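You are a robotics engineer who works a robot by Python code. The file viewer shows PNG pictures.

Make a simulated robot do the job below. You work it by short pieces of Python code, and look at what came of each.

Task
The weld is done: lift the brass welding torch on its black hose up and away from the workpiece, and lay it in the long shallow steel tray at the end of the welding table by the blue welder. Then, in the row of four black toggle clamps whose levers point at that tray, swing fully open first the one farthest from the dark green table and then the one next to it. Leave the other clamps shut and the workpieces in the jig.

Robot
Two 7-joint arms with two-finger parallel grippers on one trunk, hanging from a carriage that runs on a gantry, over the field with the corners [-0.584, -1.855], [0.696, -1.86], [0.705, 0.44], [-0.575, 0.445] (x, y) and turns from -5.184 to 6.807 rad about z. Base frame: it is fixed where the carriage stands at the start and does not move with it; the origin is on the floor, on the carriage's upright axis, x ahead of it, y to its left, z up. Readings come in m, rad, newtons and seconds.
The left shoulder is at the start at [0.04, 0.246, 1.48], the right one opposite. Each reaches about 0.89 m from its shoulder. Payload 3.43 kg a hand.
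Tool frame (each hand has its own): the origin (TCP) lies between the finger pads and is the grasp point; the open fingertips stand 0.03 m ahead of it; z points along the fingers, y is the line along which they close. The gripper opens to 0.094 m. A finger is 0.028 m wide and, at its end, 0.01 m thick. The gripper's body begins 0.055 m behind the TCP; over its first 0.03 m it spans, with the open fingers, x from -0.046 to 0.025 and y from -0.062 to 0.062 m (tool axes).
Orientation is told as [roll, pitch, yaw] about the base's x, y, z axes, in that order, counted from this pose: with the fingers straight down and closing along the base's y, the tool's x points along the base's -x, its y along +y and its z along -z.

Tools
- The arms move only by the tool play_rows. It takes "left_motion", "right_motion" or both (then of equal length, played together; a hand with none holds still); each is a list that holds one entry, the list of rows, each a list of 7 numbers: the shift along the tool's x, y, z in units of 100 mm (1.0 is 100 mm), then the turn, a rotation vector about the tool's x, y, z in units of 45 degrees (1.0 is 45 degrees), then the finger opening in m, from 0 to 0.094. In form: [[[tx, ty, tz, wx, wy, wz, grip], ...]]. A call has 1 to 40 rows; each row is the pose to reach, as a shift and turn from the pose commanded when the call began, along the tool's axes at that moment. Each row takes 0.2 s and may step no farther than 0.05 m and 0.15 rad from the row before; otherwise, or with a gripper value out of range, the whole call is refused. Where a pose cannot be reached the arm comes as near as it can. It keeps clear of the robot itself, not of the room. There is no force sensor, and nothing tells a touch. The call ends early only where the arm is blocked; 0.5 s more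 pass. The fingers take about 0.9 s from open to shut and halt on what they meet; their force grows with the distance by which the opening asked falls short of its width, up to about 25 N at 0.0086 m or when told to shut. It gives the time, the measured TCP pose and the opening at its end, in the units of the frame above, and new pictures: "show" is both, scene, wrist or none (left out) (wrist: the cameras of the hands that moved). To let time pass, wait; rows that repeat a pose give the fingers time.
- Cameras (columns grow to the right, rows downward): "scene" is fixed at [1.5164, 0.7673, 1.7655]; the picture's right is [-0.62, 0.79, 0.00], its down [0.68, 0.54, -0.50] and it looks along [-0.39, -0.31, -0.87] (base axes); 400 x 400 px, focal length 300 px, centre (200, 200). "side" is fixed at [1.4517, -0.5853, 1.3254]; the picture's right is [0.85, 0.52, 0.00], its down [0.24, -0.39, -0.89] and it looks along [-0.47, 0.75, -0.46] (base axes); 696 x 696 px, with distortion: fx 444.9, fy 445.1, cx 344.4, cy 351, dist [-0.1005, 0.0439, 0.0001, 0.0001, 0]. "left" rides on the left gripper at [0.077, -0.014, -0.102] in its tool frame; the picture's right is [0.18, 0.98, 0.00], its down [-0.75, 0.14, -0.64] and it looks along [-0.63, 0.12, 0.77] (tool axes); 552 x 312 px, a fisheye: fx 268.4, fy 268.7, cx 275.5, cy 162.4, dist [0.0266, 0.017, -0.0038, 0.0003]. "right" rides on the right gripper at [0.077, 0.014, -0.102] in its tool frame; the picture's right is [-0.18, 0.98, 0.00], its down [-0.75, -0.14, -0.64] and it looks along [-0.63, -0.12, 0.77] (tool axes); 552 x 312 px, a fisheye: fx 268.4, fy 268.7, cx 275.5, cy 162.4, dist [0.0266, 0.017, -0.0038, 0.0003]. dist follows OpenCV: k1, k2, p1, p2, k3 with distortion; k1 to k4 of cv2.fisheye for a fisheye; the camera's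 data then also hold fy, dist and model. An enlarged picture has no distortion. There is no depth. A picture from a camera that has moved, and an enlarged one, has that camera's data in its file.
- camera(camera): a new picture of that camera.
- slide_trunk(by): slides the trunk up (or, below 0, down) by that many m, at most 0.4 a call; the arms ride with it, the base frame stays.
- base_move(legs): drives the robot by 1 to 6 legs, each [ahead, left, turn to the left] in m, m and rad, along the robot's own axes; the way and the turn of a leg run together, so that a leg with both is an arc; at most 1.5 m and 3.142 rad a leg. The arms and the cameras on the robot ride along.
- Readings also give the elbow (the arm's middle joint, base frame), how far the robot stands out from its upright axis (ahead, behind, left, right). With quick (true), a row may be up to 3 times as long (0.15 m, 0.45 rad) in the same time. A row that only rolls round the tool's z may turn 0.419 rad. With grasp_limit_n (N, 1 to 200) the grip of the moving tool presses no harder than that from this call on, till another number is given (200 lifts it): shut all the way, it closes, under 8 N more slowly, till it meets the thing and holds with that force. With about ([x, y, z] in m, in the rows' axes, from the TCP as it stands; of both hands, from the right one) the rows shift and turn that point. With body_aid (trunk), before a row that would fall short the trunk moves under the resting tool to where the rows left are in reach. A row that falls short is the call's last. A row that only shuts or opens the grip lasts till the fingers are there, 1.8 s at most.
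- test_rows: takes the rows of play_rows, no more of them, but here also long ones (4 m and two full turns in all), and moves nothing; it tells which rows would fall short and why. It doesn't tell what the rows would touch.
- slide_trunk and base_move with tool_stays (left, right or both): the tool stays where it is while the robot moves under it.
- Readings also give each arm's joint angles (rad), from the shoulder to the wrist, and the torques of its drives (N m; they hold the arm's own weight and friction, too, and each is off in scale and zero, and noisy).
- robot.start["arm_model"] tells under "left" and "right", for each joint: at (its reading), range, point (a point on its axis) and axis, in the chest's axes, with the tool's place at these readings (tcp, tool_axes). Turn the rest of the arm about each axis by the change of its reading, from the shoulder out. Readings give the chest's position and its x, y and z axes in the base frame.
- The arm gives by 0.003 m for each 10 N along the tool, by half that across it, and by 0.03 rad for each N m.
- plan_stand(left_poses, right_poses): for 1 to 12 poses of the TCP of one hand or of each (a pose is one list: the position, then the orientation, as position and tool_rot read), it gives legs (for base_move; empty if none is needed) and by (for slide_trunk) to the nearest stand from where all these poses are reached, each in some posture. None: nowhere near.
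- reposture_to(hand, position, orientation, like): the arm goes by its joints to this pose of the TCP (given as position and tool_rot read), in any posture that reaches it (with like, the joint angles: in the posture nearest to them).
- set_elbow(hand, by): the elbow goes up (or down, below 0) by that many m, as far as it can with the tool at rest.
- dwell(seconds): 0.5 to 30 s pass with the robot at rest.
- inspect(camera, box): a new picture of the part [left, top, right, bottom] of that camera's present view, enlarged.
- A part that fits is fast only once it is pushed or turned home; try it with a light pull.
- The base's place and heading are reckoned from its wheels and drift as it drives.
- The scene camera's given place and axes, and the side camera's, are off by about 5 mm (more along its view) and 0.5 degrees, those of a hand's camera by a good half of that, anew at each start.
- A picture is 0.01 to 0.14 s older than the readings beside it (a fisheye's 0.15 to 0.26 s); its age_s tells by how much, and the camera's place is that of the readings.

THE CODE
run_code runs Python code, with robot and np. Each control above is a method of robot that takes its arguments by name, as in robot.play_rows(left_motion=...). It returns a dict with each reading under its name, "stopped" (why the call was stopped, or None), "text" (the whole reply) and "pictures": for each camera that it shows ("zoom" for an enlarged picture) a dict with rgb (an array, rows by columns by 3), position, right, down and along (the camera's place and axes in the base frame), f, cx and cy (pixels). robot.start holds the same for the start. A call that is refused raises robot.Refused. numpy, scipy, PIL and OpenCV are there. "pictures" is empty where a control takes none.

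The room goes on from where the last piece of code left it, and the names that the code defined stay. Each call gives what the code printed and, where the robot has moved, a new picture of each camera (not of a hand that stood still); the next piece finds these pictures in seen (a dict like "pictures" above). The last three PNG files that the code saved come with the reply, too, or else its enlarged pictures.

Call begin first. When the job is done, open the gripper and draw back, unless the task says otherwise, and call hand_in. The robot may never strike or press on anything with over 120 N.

Request:
begin()

```text
The code runs in /workdir/runs/start0.
t: 0.0
left_position: [0.4616, 0.3228, 0.9908]
left_tool_rot: [-0.001, 0.001, 0.001]
left_opening: 0.0938
left_joint angles: [0.103, 0.026, 0.162, 1.646, 0.049, -1.752, -0.211]
left_joint torques: [12.04, 1.97, -0.38, 9.0, -0.04, -0.01, -0.05]
left_elbow: [0.1048, 0.2585, 1.146]
right_position: [0.4569, -0.0759, 0.9262]
right_tool_rot: [-0.001, -0.001, 0.001]
right_opening: 0.0942
right_joint angles: [0.161, -0.07, -0.4, 1.384, 0.106, -1.559, 0.297]
right_joint torques: [13.45, -4.04, -0.65, 11.44, 0.03, 0.21, 0.01]
right_elbow: [0.1216, -0.2102, 1.1493]
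trunk travel left (down, up): [-0.633, 0.148]
robot x, y, heading: [-0.0002, -0.0007, -0.003]
stands out: [0.507, 0.094, 0.384, 0.307]
chest position: [0.0005, -0.0003, 1.4795]
chest axes: [[1.0, 0.0, 0.0], [0.0, 1.0, 0.0], [0.0, 0.0, 1.0]]
at 0 s; pictures: scene, right, left, side
```

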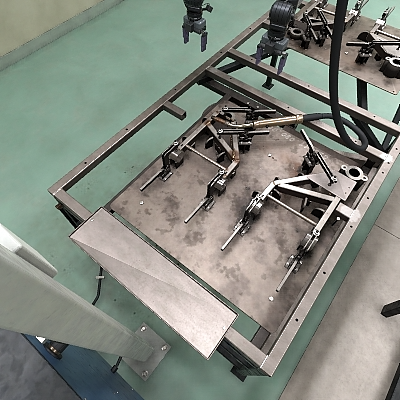

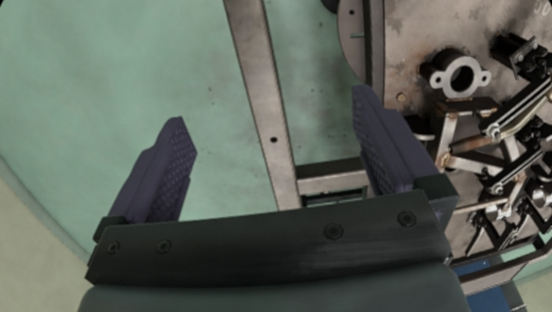

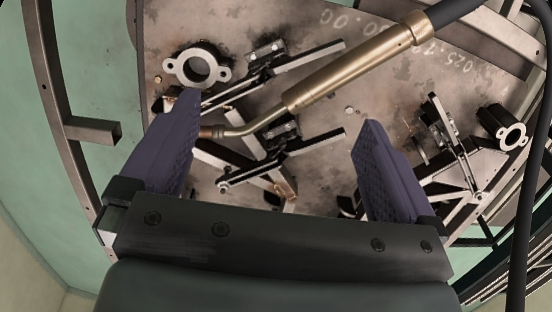

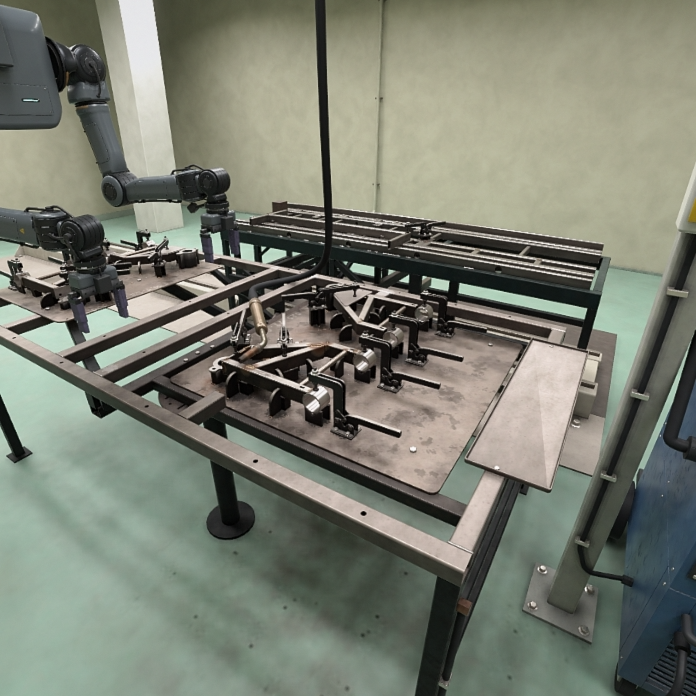

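```python
import pprint
print(robot.start.keys())
pprint.pprint(robot.start["arm_model"])
for k,v in robot.start["pictures"].items():
    print(k,{a:b for a,b in v.items() if a!='rgb'})
r=robot.inspect(camera="side",box=[190,250,490,480])
print(r['text'])
r=robot.inspect(camera="scene",box=[130,80,390,310])
r=robot.inspect(camera="scene",box=[50,180,270,380])
```

```text
dict_keys(['stopped', 'text', 't', 'left_position', 'left_tool_rot', 'left_opening', 'left_joint angles', 'left_joint torques', 'left_elbow', 'right_position', 'right_tool_rot', 'right_opening', 'right_joint angles', 'right_joint torques', 'right_elbow', 'trunk travel left (down, up)', 'robot x, y, heading', 'stands out', 'chest position', 'chest axes', 'pictures', 'arm_model'])
{'left': {'at': [0.1035,
                 0.02583,
                 0.16232,
                 1.64515,
                 0.04817,
                 -1.75161,
                 -0.21136],
          'axis': [[0.0, -1.0, 0.0],
                   [0.9947, 0.0, 0.1033],
                   [-0.1032, -0.0258, 0.9943],
                   [0.1634, -0.9865, -0.0087],
                   [-0.1758, -0.0378, 0.9837],
                   [0.21, -0.9777, 0.0],
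                   [0.0, 0.0, 1.0]],
          'point': [[0.04, 0.1732, 0.0],
                    [0.04, 0.2462, 0.0],
                    [0.0505, 0.2488, -0.101],
                    [0.1057, 0.26, -0.3335],
                    [0.3859, 0.3062, -0.3135],
                    [0.4611, 0.3224, -0.2994],
                    [0.4611, 0.3224, -0.3544]],
          'range': [[-1.15192, 2.96706],
                    [-0.40143, 2.56563],
                    [-2.56563, 2.56563],
                    [0.03491, 2.51327],
                    [-1.46608, 1.46608],
                    [-2.00713, 2.00713],
                    [-3.00197, 3.00197]],
          'slides': [False, False, False, False, False, False, False],
          'tcp': [0.4611, 0.3224, -0.4894],
          'tool_axes': [[-1.0, -0.0001, 0.0],
                        [-0.0001, 1.0, 0.0],
                        [0.0, 0.0, -1.0]]},
 'right': {'at': [0.16005,
                  -0.06964,
                  -0.39933,
                  1.38352,
                  0.10734,
                  -1.55788,
                  0.29758],
           'axis': [[0.0, -1.0, 0.0],
                    [-0.9872, 0.0, -0.1593],
                    [0.1589, 0.0695, -0.9848],
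                    [0.394, -0.9191, -0.0013],
                    [-0.0123, -0.0039, -0.9999],
                    [0.2933, -0.956, 0.0001],
                    [0.0001, -0.0001, -1.0]],
           'point': [[0.04, -0.1732, 0.0],
                     [0.04, -0.2462, 0.0],
                     [0.0562, -0.2391, -0.1001],
                     [0.1222, -0.2105, -0.3282],
                     [0.3819, -0.0991, -0.3631],
                     [0.4566, -0.0762, -0.3641],
                     [0.4566, -0.0762, -0.4191]],
           'range': [[-1.15192, 2.96706],
                     [-0.40143, 2.56563],
                     [-2.56563, 2.56563],
                     [0.03491, 2.51327],
                     [-1.46608, 1.46608],
                     [-2.00713, 2.00713],
                     [-3.00197, 3.00197]],
           'slides': [False, False, False, False, False, False, False],
           'tcp': [0.4566, -0.0762, -0.5541],
           'tool_axes': [[-1.0, -0.0002, -0.0001],
                         [-0.0002, 1.0, -0.0001],
                         [0.0001, -0.0001, -1.0]]}}
scene {'position': array([1.5164, 0.7673, 1.7655]), 'right': array([-0.6186,  0.7857,  0.    ]), 'down': array([ 0.6802,  0.5355, -0.5006]), 'along': array([-0.3934, -0.3097, -0.8657]), 'f': 299.5, 'cx': 200.0, 'cy': 200.0, 'age_s': 0.026}
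right {'position': array([ 0.3779, -0.0618,  1.0293]), 'right': array([ 1.838e-01,  9.829e-01, -7.000e-04]), 'down': array([ 0.7538, -0.1405,  0.642 ]), 'along': array([ 0.6309, -0.1185, -0.7667]), 'f': 268.4, 'cx': 275.5, 'cy': 162.4, 'fy': 268.7, 'dist': array([ 0.0266,  0.017 , -0.0038,  0.0003]), 'model': 'fisheye', 'age_s': 0.191}
left {'position': array([0.3828, 0.307 , 1.0921]), 'right': array([-0.1831,  0.9831,  0.001 ]), 'down': array([0.7541, 0.1397, 0.6417]), 'along': array([ 0.6307,  0.1183, -0.7669]), 'f': 268.4, 'cx': 275.5, 'cy': 162.4, 'fy': 268.7, 'dist': array([ 0.0266,  0.017 , -0.0038,  0.0003]), 'model': 'fisheye', 'age_s': 0.207}
side {'position': array([ 1.4517, -0.5853,  1.3254]), 'right': array([0.8512, 0.5248, 0.    ]), 'down': array([ 0.243 , -0.3941, -0.8863]), 'along': array([-0.4652,  0.7545, -0.463 ]), 'f': 444.9, 'cx': 344.4, 'cy': 351.0, 'fy': 445.1, 'dist': array([-1.005e-01,  4.390e-02,  1.000e-04,  1.000e-04,  0.000e+00]), 'model': 'radial', 'age_s': 0.036}
2.28 times; it has an f, cx and cy of its own
at 0 s; pictures: 002_zoom.png, 003_zoom.png, 004_zoom.png
```

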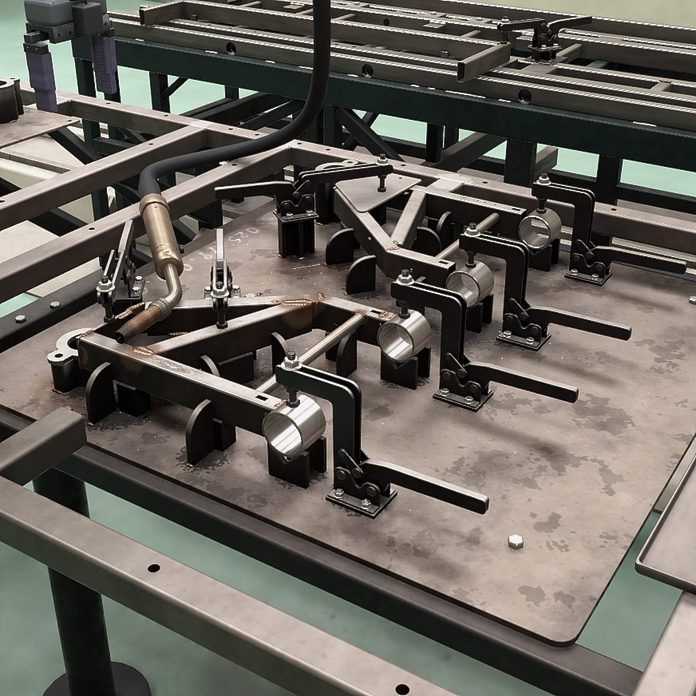

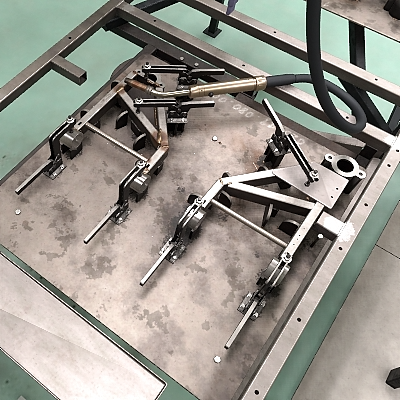

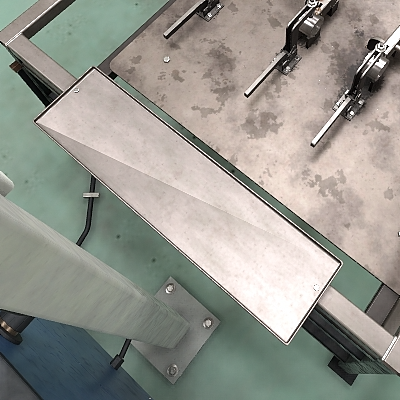

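```python
import cv2, numpy as np
from PIL import Image
from scipy.spatial.transform import Rotation as Rot
np.set_printoptions(precision=4,suppress=True)
def ray(p,u,v):
    f=p['f']; fy=p.get('fy',f)
    K=np.array([[f,0,p['cx']],[0,fy,p['cy']],[0,0,1.]])
    pt=np.array([[[u,v]]],float)
    m=p.get('model')
    if m=='fisheye': x,y=cv2.fisheye.undistortPoints(pt,K,np.array(p['dist'],float))[0,0]
    elif m=='radial': x,y=cv2.undistortPoints(pt,K,np.array(p['dist'],float))[0,0]
    else: x,y=(u-p['cx'])/f,(v-p['cy'])/fy
    d=np.array(p['right'])*x+np.array(p['down'])*y+np.array(p['along'])
    return np.array(p['position'],float),d/np.linalg.norm(d)
def proj(p,X):
    d=np.array(X,float)-p['position']
    c=np.array([d@p['right'],d@p['down'],d@p['along']])
    f=p['f']; fy=p.get('fy',f)
    K=np.array([[f,0,p['cx']],[0,fy,p['cy']],[0,0,1.]])
    m=p.get('model')
    if m=='fisheye': return cv2.fisheye.projectPoints(c.reshape(1,1,3),np.zeros(3),np.zeros(3),K,np.array(p['dist'],float))[0][0,0]
    if m=='radial': return cv2.projectPoints(c.reshape(1,1,3),np.zeros(3),np.zeros(3),K,np.array(p['dist'],float))[0][0,0]
    return np.array([f*c[0]/c[2]+p['cx'],fy*c[1]/c[2]+p['cy']])
def tri(*obs):
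    A=np.zeros((3,3));b=np.zeros(3);rs=[]
    for p,u,v in obs:
        o,d=ray(p,u,v);M=np.eye(3)-np.outer(d,d);A+=M;b+=M@o;rs.append((o,M))
    X=np.linalg.solve(A,b)
    return X,[round(float(np.linalg.norm(M@(X-o))),4) for o,M in rs]
def onz(p,u,v,z):
    o,d=ray(p,u,v);return o+d*(z-o[2])/d[2]
def zoom(cam,box,name=None,size=None):
    p=robot.inspect(camera=cam,box=box)['pictures']['zoom']
    if name:
        im=Image.fromarray(p['rgb'])
        if size: im=im.resize((int(im.width*size),int(im.height*size)),Image.LANCZOS)
        im.save(name)
    return p
S0=robot.start['pictures']
zs1=zoom('side',[205,270,325,390],'a.png')
zc1=zoom('scene',[195,85,315,165],'b.png',2)
zl1=zoom('left',[170,0,490,200],'c.png',1.5)
print(zs1['rgb'].shape,zc1['rgb'].shape,zl1['rgb'].shape)
```

```text
(696, 696, 3) (400, 400, 3) (552, 552, 3)
at 0 s; pictures: a.png, b.png, c.png
```

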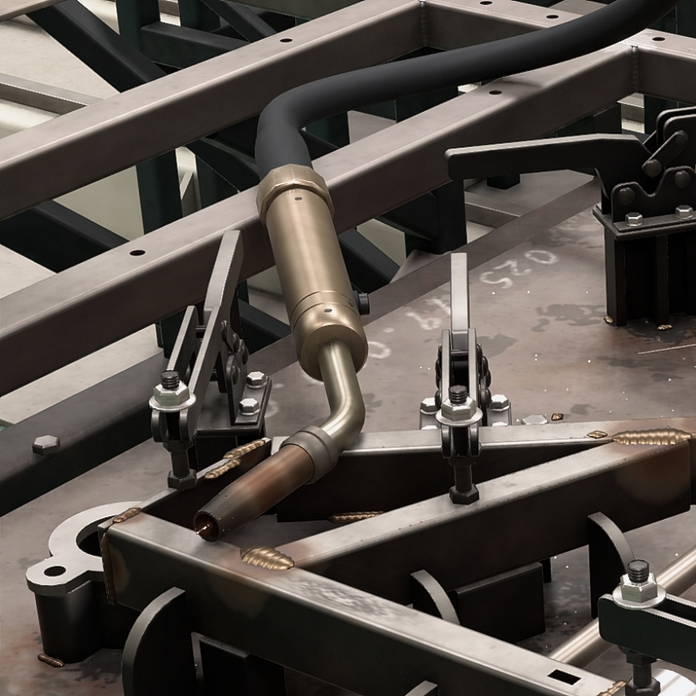

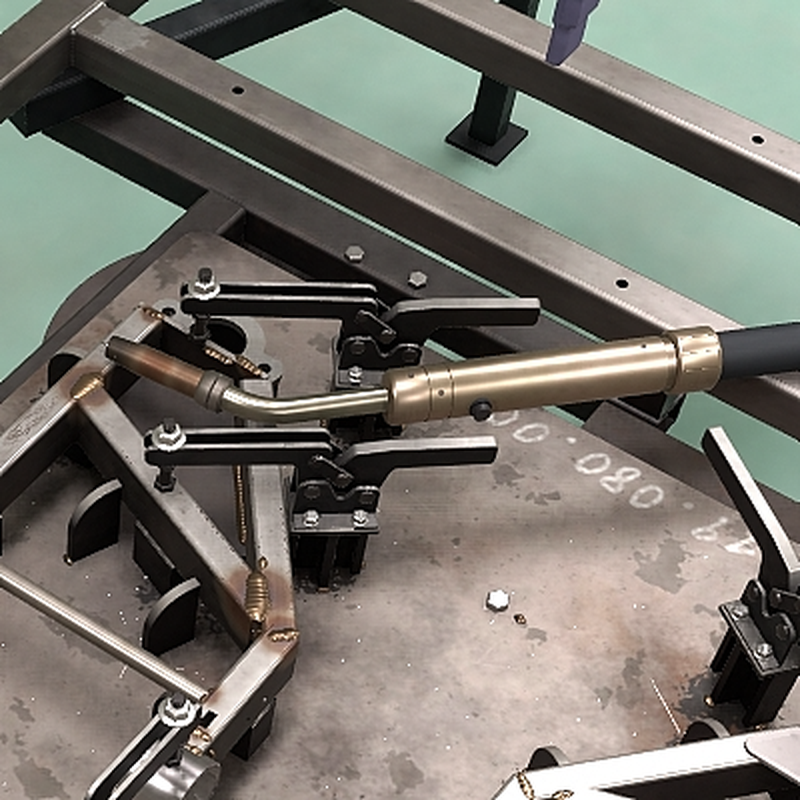

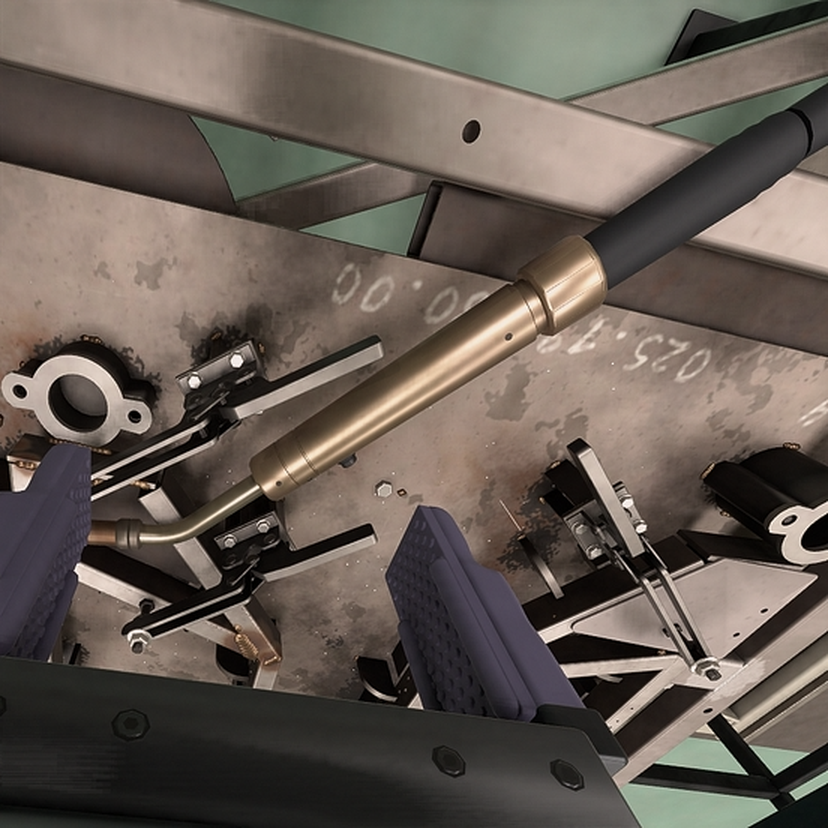

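```python
print('button',tri((zs1,362,302),(zc1,241,205),(zl1,348/1.5,460/1.5)))
print('hole rear',tri((zs1,298,199),(zc1,322,173),(zl1,509/1.5,336/1.5)))
print('hole front',tri((zs1,328,311),(zc1,220.5,196.5)))
print('tip',tri((zs1,207,527),(zc1,54,173.5)))
print('rear',tri((zc1,360,179),(zl1,597/1.5,268/1.5)))
print('front',tri((zs1,335,352),(zc1,194,198.5),(zl1,262/1.5,478/1.5)))
print('nut',tri((zs1,535,420),(zc1,249,300),(zl1,384/1.5,489/1.5)))
print('clamp nut A',tri((zs1,171,375),(zc1,103,136)))
print('clamp nut B',tri((zs1,458,390),(zc1,85,212),(zl1,138/1.5,646/1.5)))
zs2=zoom('side',[290,340,420,470],'a.png')
zc2=zoom('scene',[130,130,250,250],'b.png',2)
zs3=zoom('side',[440,320,620,500],'c.png')
zc3=zoom('scene',[50,180,270,380])
```

```text
button (array([0.5399, 0.4101, 0.7374]), [0.0028, 0.012, 0.0106])
hole rear (array([0.4373, 0.4728, 0.7589]), [0.0023, 0.0117, 0.0106])
hole front (array([0.5554, 0.3717, 0.7485]), [0.0057, 0.0057])
tip (array([0.6609, 0.1621, 0.7427]), [0.0036, 0.0036])
rear (array([0.3953, 0.5135, 0.7401]), [0.0099, 0.0099])
front (array([0.5687, 0.3518, 0.7347]), [0.0044, 0.012, 0.0103])
nut (array([0.6017, 0.483 , 0.6468]), [0.0036, 0.0127, 0.0108])
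clamp nut A (array([0.6055, 0.2024, 0.7929]), [0.0026, 0.0026])
clamp nut B (array([0.7238, 0.2721, 0.7823]), [0.0053, 0.0113, 0.0104])
at 0 s; pictures: a.png, b.png, c.png
```

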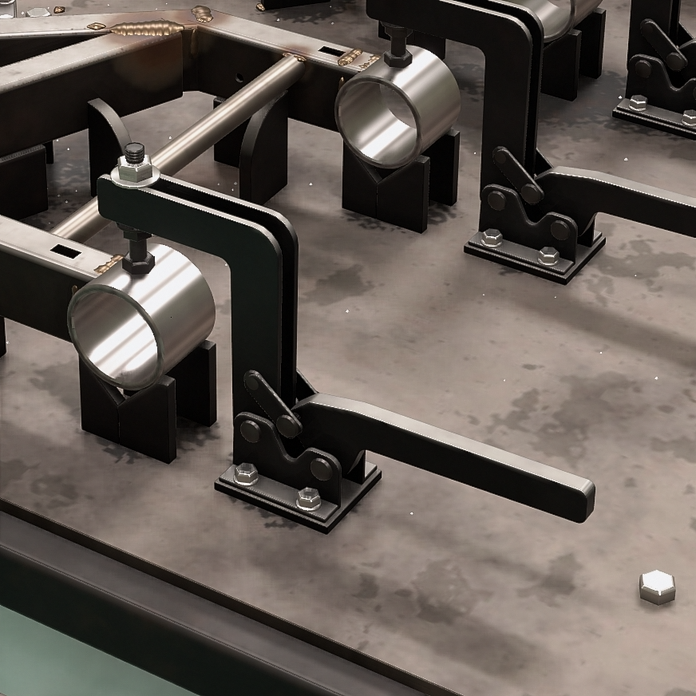

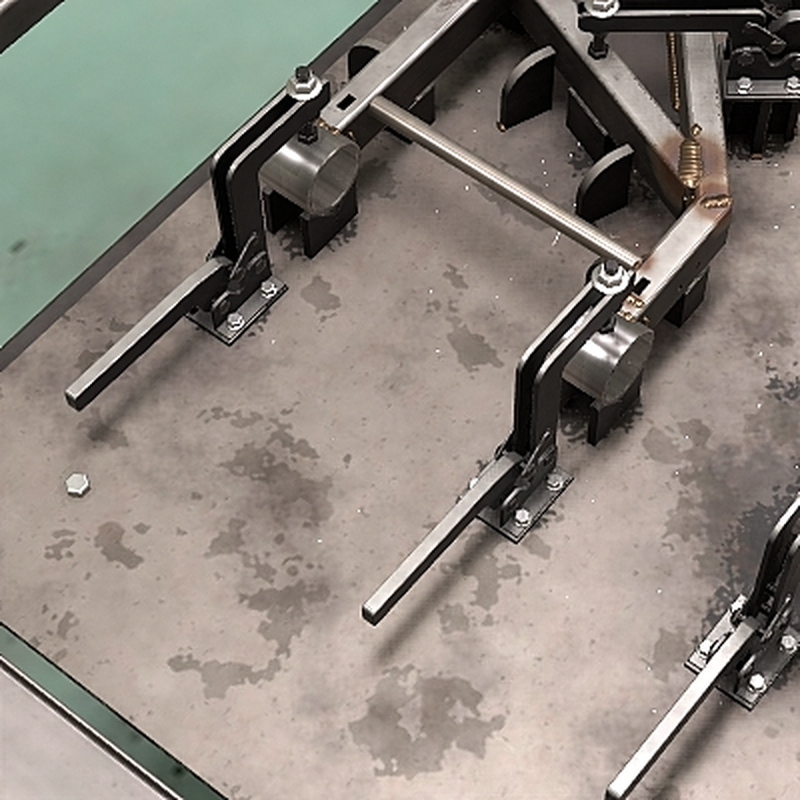

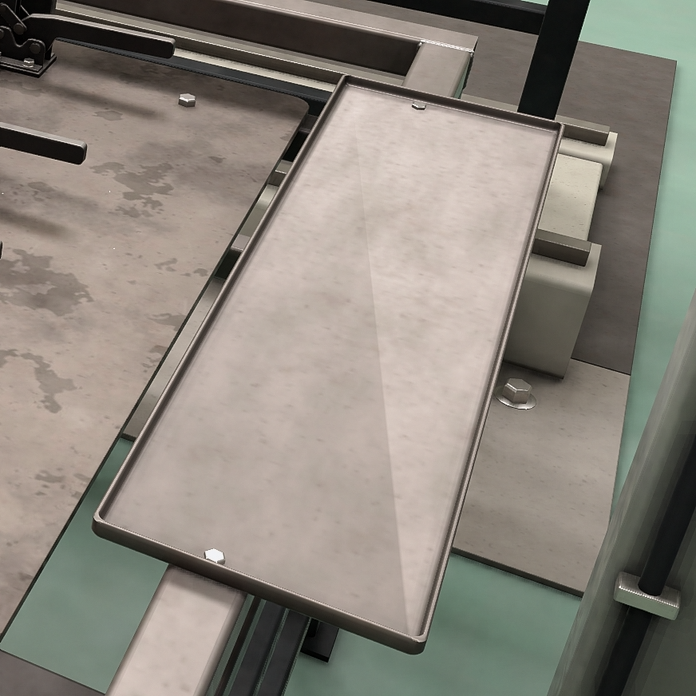

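```python
for n,a,b in [('c1',(93,522),(93,67)),('c2',(425,645),(33,121)),('c3',(343,75),(342,262)),('c4',(563,123),(286,344)),('b1',(214,555),(76,89)),('b2',(418,105),(316,287))]:
    print(n,tri((zs3,*a),(zc3,*b)))
print('lever1 tip',tri((zs2,588,484),(zc2,36,196)))
print('clamp1 nut',tri((zs2,135,148),(zc2,151,36)))
print('plate nut',tri((zs2,657,581),(zc2,38.5,241.5)))
zs4=zoom('side',[230,0,530,330],'a.png')
zc4=zoom('scene',[240,0,400,180],'b.png',2)
zs5=zoom('side',[500,0,696,696],'c.png')
```

```text
c1 (array([1.3067, 0.1109, 0.7325]), [0.0051, 0.0051])
c2 (array([1.471 , 0.11  , 0.7331]), [0.003, 0.003])
c3 (array([1.3063, 0.7617, 0.7322]), [0.0018, 0.0018])
c4 (array([1.4721, 0.762 , 0.7322]), [0.0015, 0.0015])
b1 (array([1.3667, 0.1219, 0.7309]), [0.0034, 0.0034])
b2 (array([1.3682, 0.7494, 0.7259]), [0.0016, 0.0016])
lever1 tip (array([1.1422, 0.1596, 0.7057]), [0.0029, 0.0029])
clamp1 nut (array([0.9122, 0.1605, 0.7989]), [0.0027, 0.0027])
plate nut (array([1.1703, 0.1791, 0.6515]), [0.0039, 0.0039])
at 0 s; pictures: a.png, b.png, c.png
```

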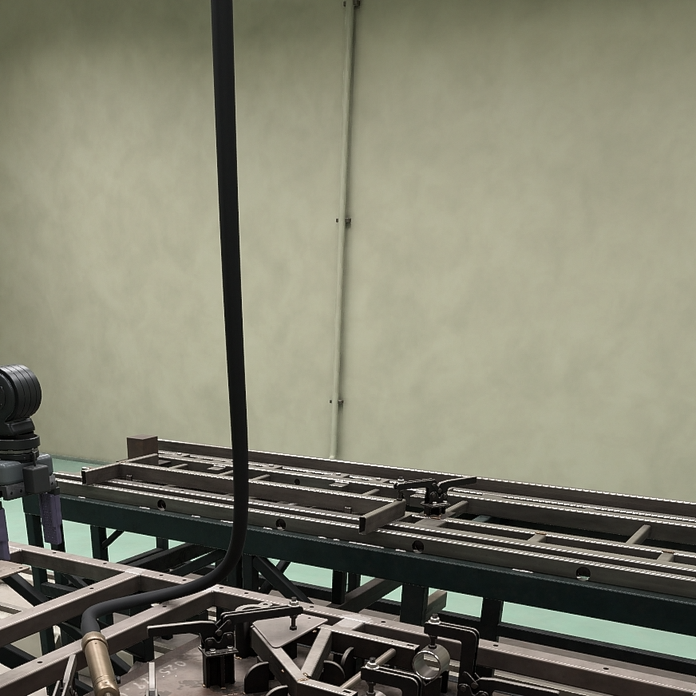

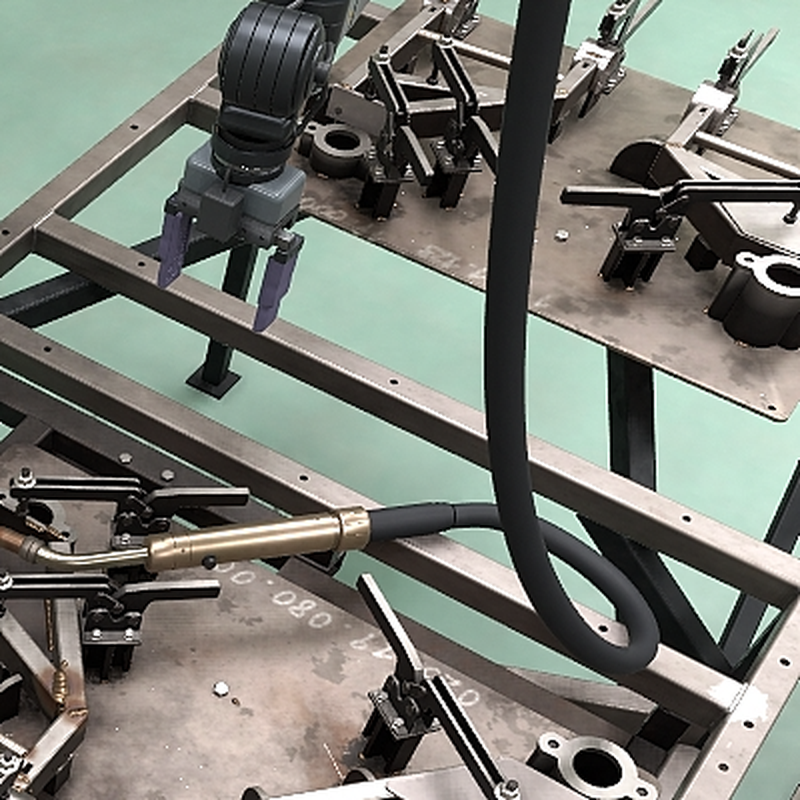

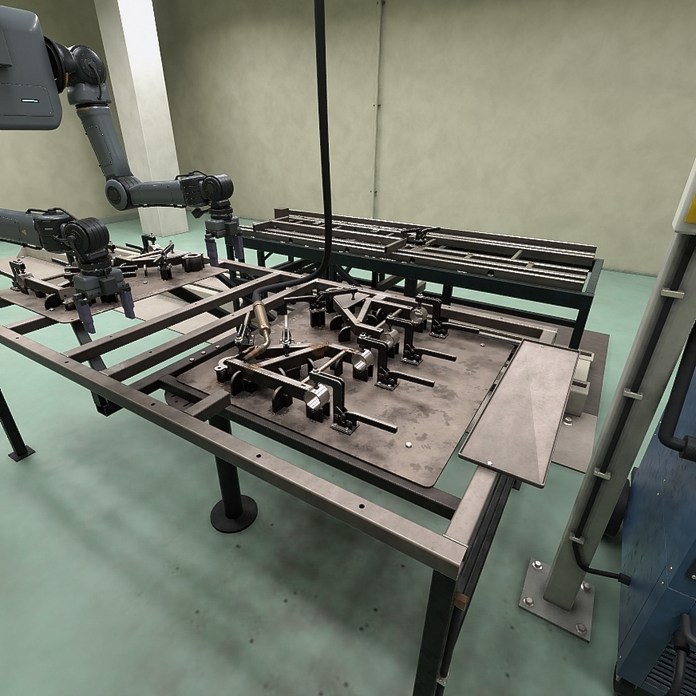

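```python
from scipy.interpolate import interp1d
def dense(P,n=300):
    P=np.array(P,float);s=np.r_[0,np.cumsum(np.linalg.norm(np.diff(P,axis=0),axis=1))]
    return interp1d(s,P,axis=0,kind='quadratic')(np.linspace(0,s[-1],n))
hs=dense([(221,0),(228,200),(236,350),(241,480),(236,550),(215,578),(180,592),(120,604),(92,620)])
for c in [(545,0),(520,170),(505,330),(508,470),(530,570),(570,640),(620,665),(645,630),(600,570),(530,525),(455,515),(368,522)]:
    res=[tri((zs4,*h),(zc4,c[0]/2,c[1]/2)) for h in hs]
    e=np.array([r[1][0] for r in res])
    idx=[i for i in range(len(e)) if (i==0 or e[i]<e[i-1]) and (i==len(e)-1 or e[i]<=e[i+1]) and e[i]<0.02]
    print(c,[(hs[i].round(),res[i][0].round(3),e[i]) for i in idx])
```

```text
(545, 0) [(array([230., 232.]), array([0.682, 0.553, 1.377]), np.float64(0.0))]
(520, 170) [(array([234., 309.]), array([0.672, 0.574, 1.284]), np.float64(0.0003))]
(505, 330) [(array([238., 388.]), array([0.657, 0.602, 1.176]), np.float64(0.0002))]
(508, 470) [(array([240., 462.]), array([0.634, 0.642, 1.059]), np.float64(0.0002))]
(530, 570) [(array([242., 516.]), array([0.604, 0.689, 0.959]), np.float64(0.0005)), (array([151., 597.]), array([0.405, 0.672, 0.783]), np.float64(0.0003))]
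(570, 640) [(array([229., 563.]), array([0.537, 0.742, 0.85 ]), np.float64(0.0)), (array([208., 583.]), array([0.488, 0.741, 0.805]), np.float64(0.0002))]
(620, 665) [(array([221., 573.]), array([0.488, 0.789, 0.81 ]), np.float64(0.0032))]
(645, 630) [(array([241., 535.]), array([0.533, 0.789, 0.893]), np.float64(0.0005)), (array([178., 593.]), array([0.374, 0.793, 0.752]), np.float64(0.0004))]
(600, 570) [(array([242., 506.]), array([0.574, 0.734, 0.963]), np.float64(0.0004)), (array([135., 599.]), array([0.318, 0.724, 0.746]), np.float64(0.0005))]
(530, 525) [(array([241., 489.]), array([0.614, 0.673, 1.008]), np.float64(0.0005)), (array([ 92., 620.]), array([0.277, 0.638, 0.723]), np.float64(0.0008))]
(455, 515) [(array([241., 494.]), array([0.647, 0.623, 1.013]), np.float64(0.0)), (array([108., 609.]), array([0.379, 0.578, 0.78 ]), np.float64(0.0002))]
(368, 522) [(array([242., 511.]), array([0.683, 0.57 , 1.   ]), np.float64(0.0003)), (array([144., 598.]), array([0.508, 0.529, 0.84 ]), np.float64(0.0001))]
at 0 s; pictures: none, as the robot has not moved
```

```python
R0=np.diag([-1.,1,-1])
def rpy2R(r): return Rot.from_euler('xyz',r).as_matrix()@R0
def R2rpy(R): return Rot.from_matrix(R@R0.T).as_euler('xyz')
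last=robot.start
grip={'left':0.094,'right':0.094}
def upd(r):
    global last
    if 'left_position' in r or 'right_position' in r:
        last={**last,**r}
    return r
def pose(h): return np.array(last[h+'_position'],float),rpy2R(last[h+'_tool_rot'])
def mkrows(p0,Ra,way,step=0.03,astep=0.1):
    rows=[];pc,Rc=p0,Ra
    for w in way:
        p,R,g=w
        p=np.array(p,float)
        rv=Rot.from_matrix(Rc.T@R).as_rotvec()
        n=max(1,int(np.ceil(max(np.linalg.norm(p-pc)/step,np.linalg.norm(rv)/astep)-1e-6)))
        for i in range(1,n+1):
            pi=pc+(p-pc)*i/n;Ri=Rc@Rot.from_rotvec(rv*i/n).as_matrix()
            rows.append([*(Ra.T@(pi-p0)/0.1),*(Rot.from_matrix(Ra.T@Ri).as_rotvec()/(np.pi/4)),g])
        pc,Rc=p,R
    return [[float(x) for x in r] for r in rows]
def st(h=None):
    for k in ([h] if h else ['left','right']):
        print(k,'pos',np.array(last[k+'_position']),'rpy',np.array(last[k+'_tool_rot']),'open',last[k+'_opening'],'\n  q',last[k+'_joint angles'],'tq',last[k+'_joint torques'],'elb',last[k+'_elbow'])
    print('  t',last['t'],'base',last['robot x, y, heading'],'chest',last['chest position'],'stopped',last['stopped'])
def go(h,p=None,R=None,g=None,step=0.03,astep=0.1,test=False,way=None,frm=None,**kw):
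    p0,Ra=pose(h) if frm is None else frm
    if g is None: g=grip[h]
    if way is None: way=[(p0 if p is None else p,Ra if R is None else R,g)]
    rows=mkrows(p0,Ra,way,step,astep)
    if test:
        r=robot.test_rows(**{h+'_motion':[rows]});print(r['text']);return r
    r=upd(robot.play_rows(**{h+'_motion':[rows]},**kw));grip[h]=rows[-1][6]
    if r['stopped']: print('STOPPED',r['text'])
    return r
print('post',onz(S0['side'],535,605,0),onz(S0['side'],590,640,0),onz(S0['side'],596,592,0),onz(S0['side'],538,563,0))
print('post scene',onz(S0['scene'],143,323,0),onz(S0['scene'],170,347,0),onz(S0['scene'],146,381,0))
Rl=rpy2R([0,-1.45,0.6])
go('right',[0.58,-0.08,1.15],Rl,test=True)
```

```text
post [1.5322 0.4238 0.    ] [ 1.6957  0.3933 -0.    ] [1.6962 0.5691 0.    ] [1.5092 0.5868 0.    ]
post scene [1.5225 0.3729 0.    ] [1.5202 0.5678 0.    ] [1.7117 0.5743 0.    ]
every row is in reach
at 0 s; pictures: scene, side
```

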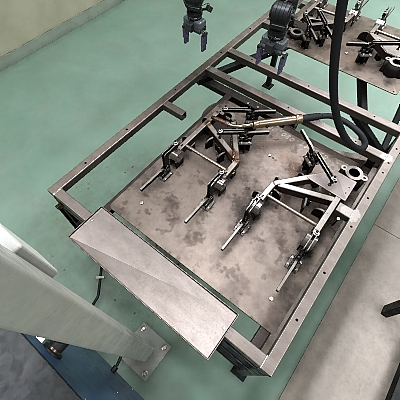

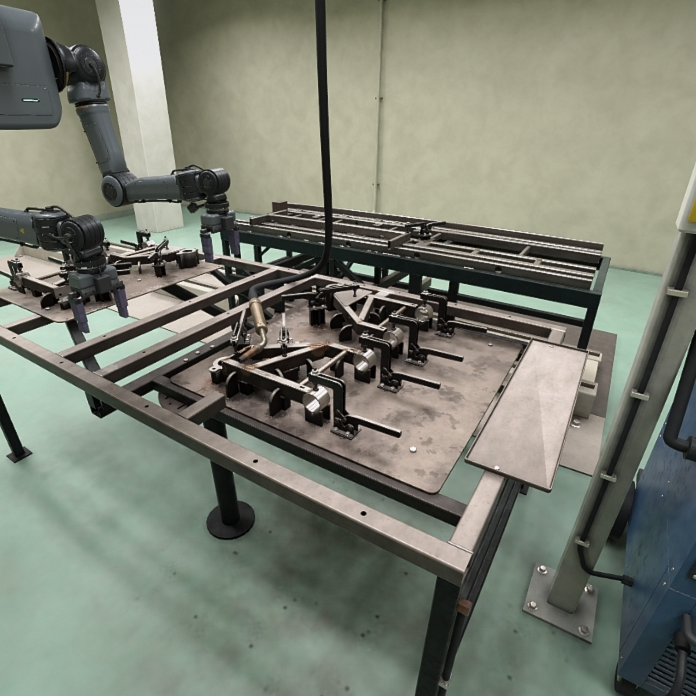

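```python
go('right',[0.58,-0.08,1.15],Rl,step=0.04,astep=0.13);st('right')
```

```text
right pos [ 0.5805 -0.0805  1.1511] rpy [ 0.015 -1.448  0.587] open 0.0942 
  q [0.019, -0.014, -0.028, 1.731, -0.593, -0.281, 0.091] tq [12.21, -1.76, -0.63, 12.46, 0.22, 1.6, -0.03] elb [0.079, -0.2434, 1.1417]
  t 2.9 base [-0.0002, -0.0007, -0.003] chest [0.0004, -0.0002, 1.4792] stopped None
at 3 s; pictures: scene, right, side
```

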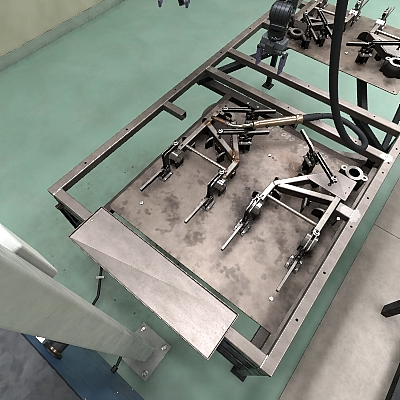

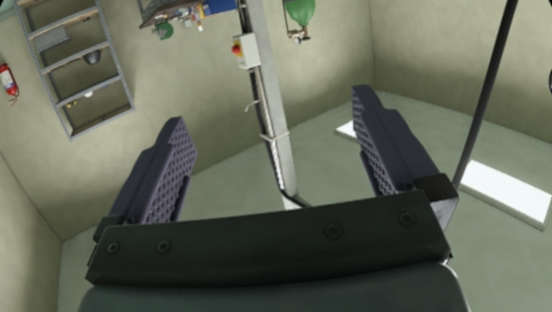

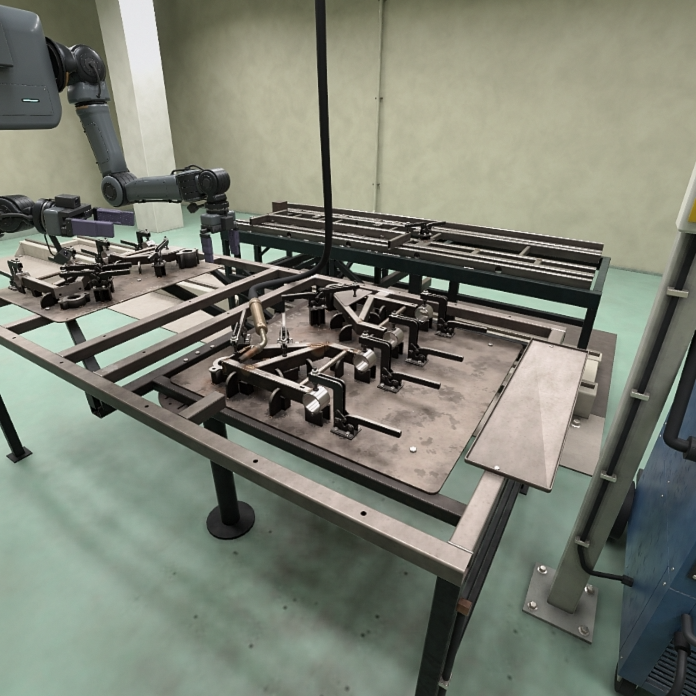

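```python
go('right',[0.55,-0.08,1.30],rpy2R([0,-2.25,0.6]),step=0.04,astep=0.13);st('right')
```

```text
right pos [ 0.5495 -0.08    1.298 ] rpy [ 3.137 -0.893 -2.538] open 0.0942 
  q [0.024, -0.12, -0.002, 1.719, -0.602, 0.468, 0.003] tq [12.32, -2.42, -1.96, 11.76, 0.01, 1.55, -0.01] elb [0.0785, -0.2055, 1.144]
  t 4.8 base [-0.0002, -0.0007, -0.003] chest [0.0005, -0.0003, 1.4792] stopped None
at 5 s; pictures: scene, right, side
```

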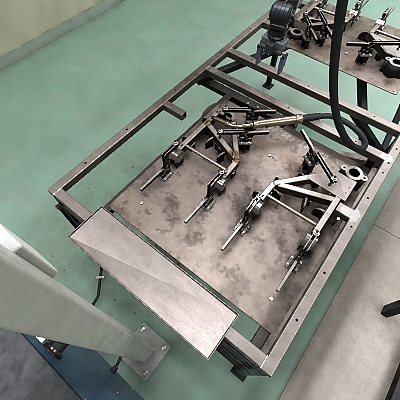

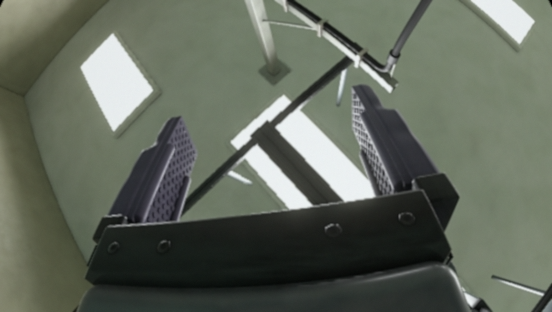

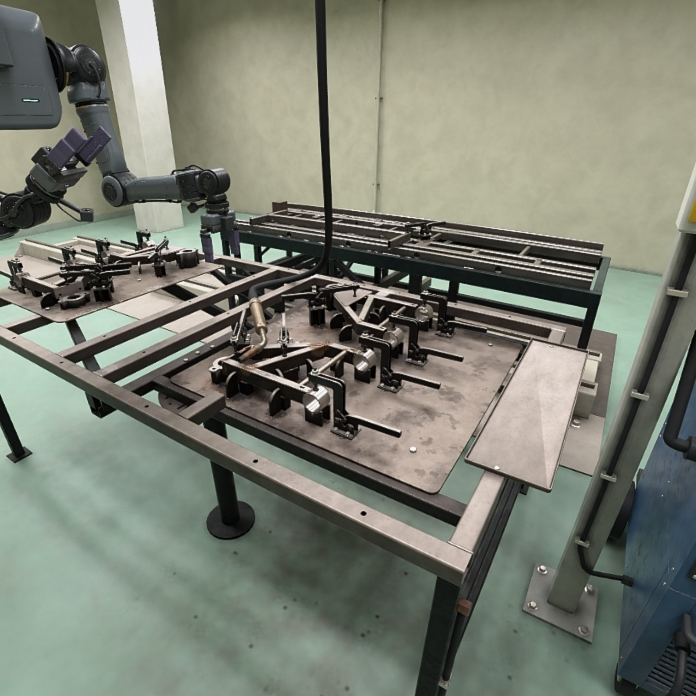

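```python
pu=seen['right']
z=zoom('right',[240,0,450,150],'a.png',1.5)
o,d=ray(pu,393,60)
for y in (0.44,0.47,0.5): print(o+d*(y-o[1])/d[1])
o,d=ray(pu,283,3)
print(o+d*(0.47-o[1])/d[1])
```

```text
[0.6935 0.44   1.9448]
[0.7037 0.47   1.9888]
[0.7139 0.5    2.0328]
[1.3222 0.47   2.1685]
at 5 s; pictures: a.png
```

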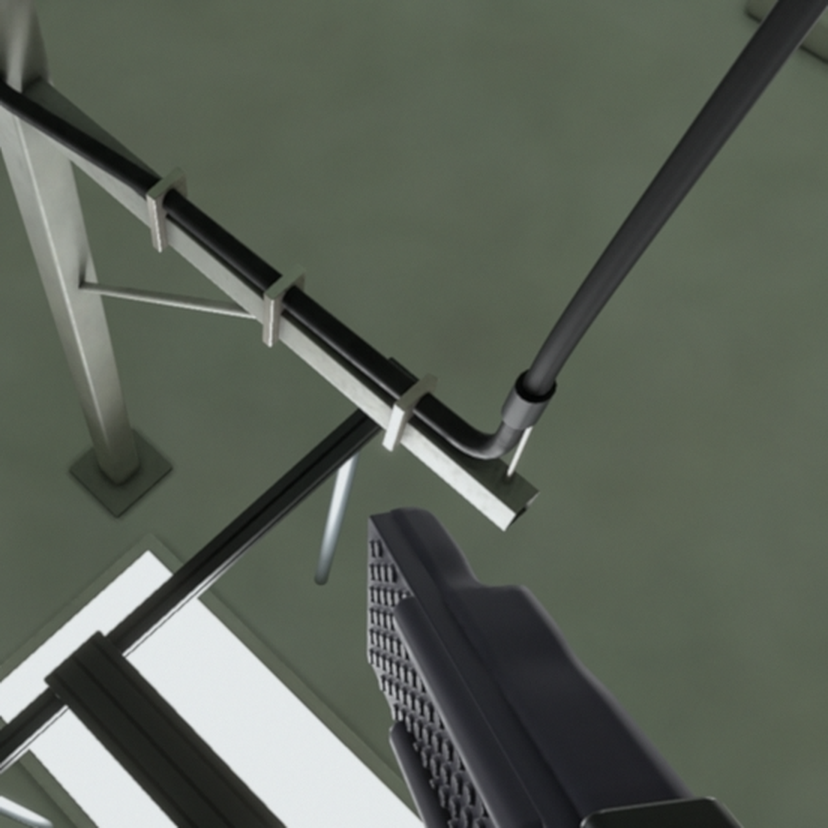

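```python
go('right',[0.50,-0.10,1.15],rpy2R([0,-1.0,0.4]),step=0.04,astep=0.13)
go('right',[0.38,-0.08,1.08],rpy2R([0,0,0.6]),step=0.04,astep=0.13)
go('left',[0.38,0.38,1.22],rpy2R([0,-0.9,0.2]),step=0.04,astep=0.13)
st()
```

```text
left pos [0.4126 0.3556 1.1259] rpy [ 0.026 -0.527  0.104] open 0.0938 
  q [-0.133, -0.215, 0.379, 2.283, 0.066, -1.567, -0.403] tq [7.18, 0.44, -1.63, 9.01, -0.28, 0.42, -0.03] elb [0.0243, 0.1839, 1.1418]
right pos [ 0.3807 -0.079   1.081 ] rpy [0.    0.001 0.597] open 0.0942 
  q [1.391, 0.415, -1.78, 1.892, -1.353, -0.244, 2.442] tq [19.66, -0.52, 8.02, 2.65, -0.02, 0.17, 0.02] elb [0.3545, -0.3524, 1.4128]
  t 13.9 base [-0.0002, -0.0007, -0.003] chest [0.0002, -0.0006, 1.4788] stopped None
at 14 s; pictures: scene, right, left, side
```

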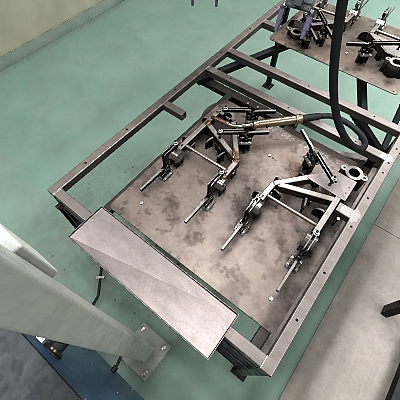

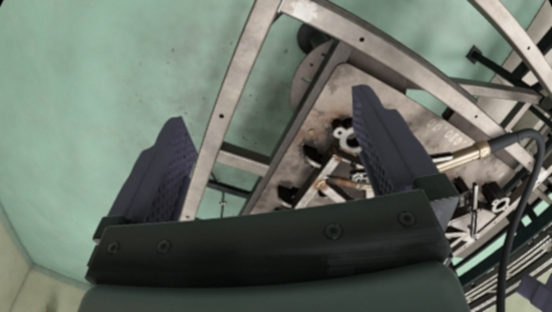

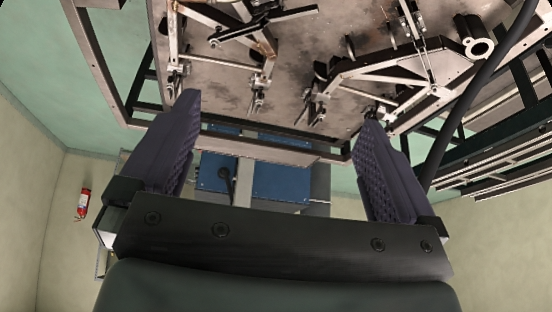

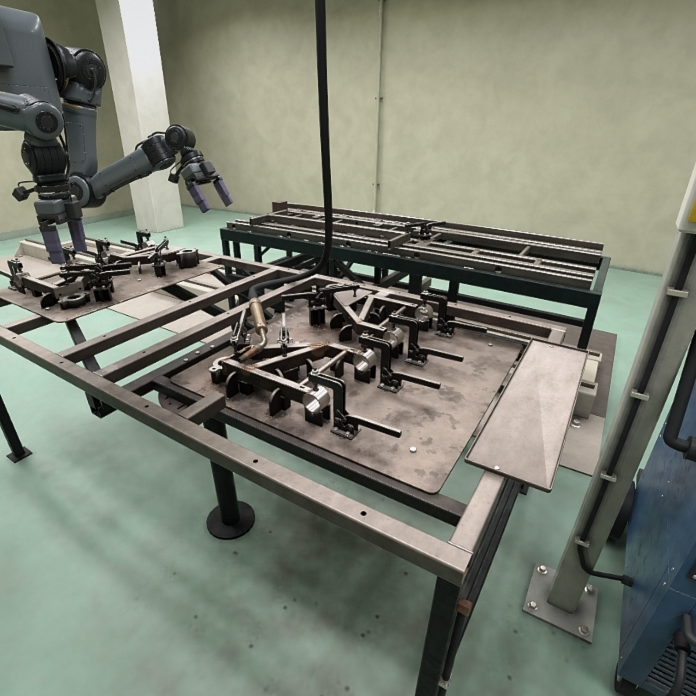

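```python
print(last['text'])
AM=robot.start['arm_model']
def fk(h,q,pts=False):
    m=AM[h];R=np.eye(3);t=np.zeros(3);P=[]
    for i in range(7):
        a=np.array(m['axis'][i]);a=a/np.linalg.norm(a);p=np.array(m['point'][i])
        P.append(R@p+t)
        Ri=Rot.from_rotvec(a*(q[i]-m['at'][i])).as_matrix()
        t=R@(p-Ri@p)+t;R=R@Ri
    T=R@np.array(m['tcp'])+t;Rt=R@np.array(m['tool_axes']).T
    return (T,Rt,np.array(P)) if pts else (T,Rt)
def chest(): return np.array(last['chest position']),np.array(last['chest axes']).T
for h in ('left','right'):
    T,Rt,P=fk(h,last[h+'_joint angles'],True);c,Rc=chest()
    print(c+Rc@T,R2rpy(Rc@Rt));print(c+P@Rc.T)
from scipy.optimize import least_squares
def ik(h,p,R,q0,c=None,Rc=None,w=0.01,margin=0.05):
    if c is None: c,Rc=chest()
    pl=Rc.T@(np.array(p)-c);Rl=Rc.T@R
    rg=np.array(AM[h]['range']);lo=rg[:,0]+margin;hi=rg[:,1]-margin
    q0=np.clip(q0,lo+1e-3,hi-1e-3)
    def f(q):
        T,Rt=fk(h,q)
        return np.r_[(T-pl)*5,Rot.from_matrix(Rl.T@Rt).as_rotvec(),w*(q-q0)]
    s=least_squares(f,q0,bounds=(lo,hi))
    return s.x,np.linalg.norm(s.fun[:3])/5,np.linalg.norm(s.fun[3:6])
def Rz(a): return Rot.from_euler('z',a).as_matrix()
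q=last['right_joint angles']
for nm,c,th,p,yaw in [('grasp',(0.42,0.0,1.36),1.571,(0.475,0.44,0.74),2.39),('lift',(0.42,0.0,1.36),1.571,(0.475,0.44,0.95),2.39),('over',(0.69,0.15,1.36),1.571,(1.39,0.5,0.9),1.57),('place',(0.69,0.15,1.25),1.571,(1.39,0.5,0.74),1.57),('place',(0.69,0.2,1.25),1.2,(1.39,0.5,0.74),1.57)]:
    q,e1,e2=ik('right',p,rpy2R([0,0,yaw]),q,np.array(c),Rz(th));print(nm,q,round(e1,4),round(e2,4),np.array(c)+Rz(th)@fk('right',q,True)[2][3])
```

```text
t: 13.9
left_position: [0.4126, 0.3556, 1.1259]
left_tool_rot: [0.026, -0.527, 0.104]
left_opening: 0.0938
left_joint angles: [-0.133, -0.215, 0.379, 2.283, 0.066, -1.567, -0.403]
left_joint torques: [7.18, 0.44, -1.63, 9.01, -0.28, 0.42, -0.03]
left_elbow: [0.0243, 0.1839, 1.1418]
left hand out of reach, approached as far as the arm can: row 5 (row 5: the arm would meet the robot's body; short by 0.009 m and 0.035 rad)
right_position: [0.3807, -0.079, 1.081]
right_tool_rot: [0.0, 0.001, 0.597]
right_opening: 0.0942
right_joint angles: [1.391, 0.415, -1.78, 1.892, -1.353, -0.244, 2.442]
right_joint torques: [19.66, -0.52, 8.02, 2.65, -0.02, 0.17, 0.02]
right_elbow: [0.3545, -0.3524, 1.4128]
left joints allow a turn about the tool's z of: [0.0, -4.014]
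trunk travel left (down, up): [-0.633, 0.148]
robot x, y, heading: [-0.0002, -0.0007, -0.003]
stands out: [0.453, 0.094, 0.419, 0.421]
chest position: [0.0002, -0.0006, 1.4788]
chest axes: [[1.0, 0.0, 0.0001], [0.0, 1.0, 0.0001], [-0.0001, -0.0001, 1.0]]
[0.4126 0.3553 1.1262] [ 0.0245 -0.5295  0.1036]
[[0.0402 0.1726 1.4788]
 [0.0402 0.2456 1.4788]
 [0.0271 0.2239 1.3805]
 [0.0248 0.1847 1.1445]
 [0.2594 0.3038 1.2533]
 [0.3177 0.3408 1.2901]
 [0.3452 0.345  1.2426]]
[ 0.3813 -0.0799  1.0823] [ 0.0008 -0.      0.5964]
[[ 0.0402 -0.1738  1.4788]
 [ 0.0402 -0.2468  1.4788]
 [ 0.1317 -0.2878  1.4622]
 [ 0.3562 -0.3554  1.4148]
 [ 0.4002 -0.0821  1.3481]
 [ 0.3813 -0.0801  1.2723]
 [ 0.3813 -0.08    1.2173]]
grasp [ 1.1104  0.071  -2.1132  1.0414 -0.8601 -0.136   1.8023] 0.0 0.0001 [0.6634 0.3373 1.1946]
lift [ 1.4934  0.2755 -1.9277  1.6407 -1.1985 -0.1002  2.1117] 0.0 0.0001 [0.7301 0.3722 1.3233]
over [ 1.4061  1.3204 -2.1349  1.0667 -0.896   0.2877  1.432 ] 0.0 0.0001 [1.2578 0.2955 1.3256]
place [ 1.2308  1.2153 -2.1327  0.9423 -0.7419  0.3649  1.497 ] 0.0 0.0 [1.2445 0.3191 1.1867]
place [ 1.3114  0.7108 -2.2412  0.6938 -0.8135  0.4534  1.438 ] 0.0 0.0002 [1.2164 0.3158 1.1613]
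at 14 s; pictures: none, as the robot has not moved
```

```python
_go=go
def go(*a,**k):
    r=_go(*a,**k)
    if not k.get('test'):
        for l in r['text'].split('\n'):
            if 'short' in l or 'reach' in l or 'block' in l: print('!!',l)
    return r
def base_to(x,y,th=None,**kw):
    bx,by,bt=last['robot x, y, heading']
    legs=[]
    d=Rz(bt).T@np.array([x-bx,y-by,0])
    if np.linalg.norm(d)>0.003: legs.append([float(d[0]),float(d[1]),0.])
    if th is not None and abs(th-bt)>0.005: legs.append([0.,0.,float(th-bt)])
    r=upd(robot.base_move(legs=legs,**kw))
    if r['stopped']: print(r['text'])
    return r
base_to(0,0,np.pi/2)
go('left',[-0.40,0.50,1.28],rpy2R([0,-1.1,np.pi/2+0.1]),step=0.04,astep=0.13)
st()
```

```text
!! left hand out of reach, approached as far as the arm can: row 4 (row 4: the arm would meet the robot's body; short by 0.035 m and 0.105 rad)
left pos [-0.3802  0.4693  1.2199] rpy [ 0.012 -0.874  1.66 ] open 0.0938 
  q [0.202, -0.202, 0.318, 2.285, 1.276, -1.529, -1.583] tq [10.61, 0.26, -2.89, 6.87, -1.06, 0.1, -0.02] elb [-0.1803, 0.1365, 1.158]
right pos [0.0848 0.3796 1.0816] rpy [-0.001  0.001  2.155] open 0.0942 
  q [1.391, 0.415, -1.78, 1.892, -1.354, -0.244, 2.442] tq [19.27, -0.16, 8.03, 2.27, 0.03, 0.26, -0.03] elb [0.3563, 0.3508, 1.4135]
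  t 20.7 base [-0.0003, -0.0017, 1.563] chest [0.0003, -0.0005, 1.4788] stopped None
at 21 s; pictures: scene, right, left, side
```

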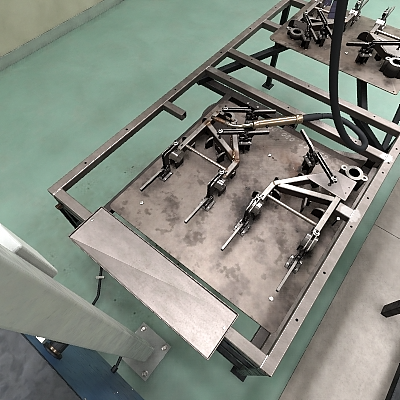

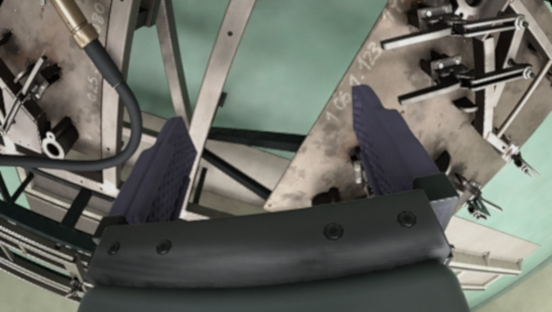

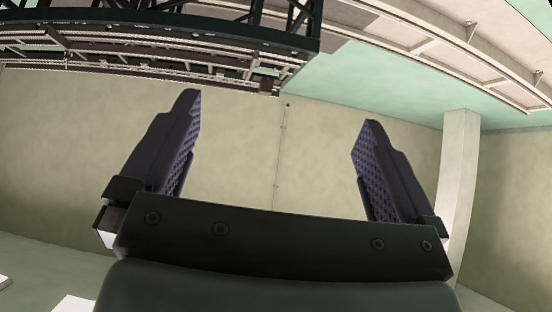

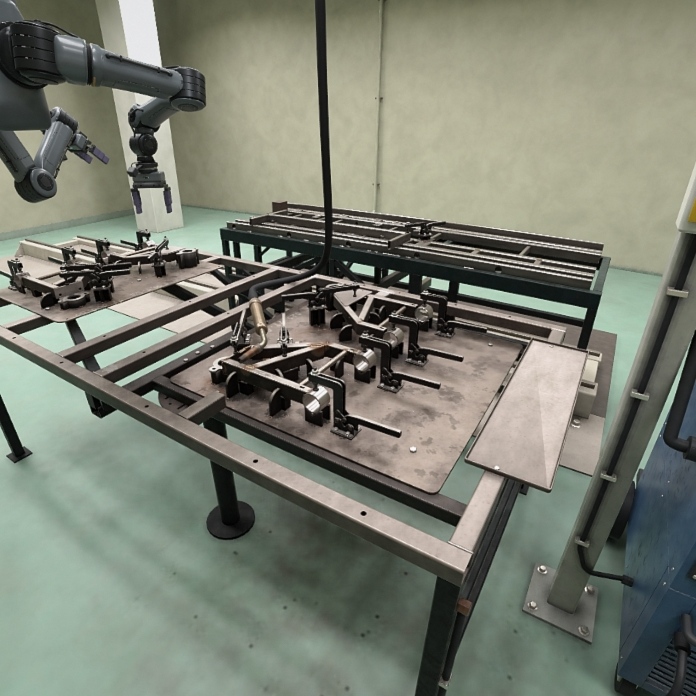

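```python
pA=seen['right']
base_to(0.38,0.0)
upd(robot.slide_trunk(by=-0.13))
Rg=rpy2R([0,0,2.39])
go('right',[0.485,0.43,0.90],Rg)
st()
```

```text
left pos [-0.0051  0.4674  1.2049] rpy [ 0.016 -0.875  1.662] open 0.0938 
  q [0.206, -0.215, 0.326, 2.285, 1.272, -1.524, -1.593] tq [11.17, -0.04, -2.34, 6.81, -1.01, -0.13, -0.07] elb [0.1929, 0.1378, 1.1456]
right pos [0.4841 0.4312 0.9   ] rpy [0.007 0.004 2.392] open 0.0942 
  q [1.192, 0.298, -2.007, 1.353, -0.963, -0.234, 1.801] tq [21.14, -0.64, 6.38, 2.42, -0.08, 0.31, -0.02] elb [0.6993, 0.3408, 1.3306]
  t 25.9 base [0.3777, -0.0022, 1.566] chest [0.3786, 0.0008, 1.4655] stopped None
at 26 s; pictures: scene, right, left, side
```

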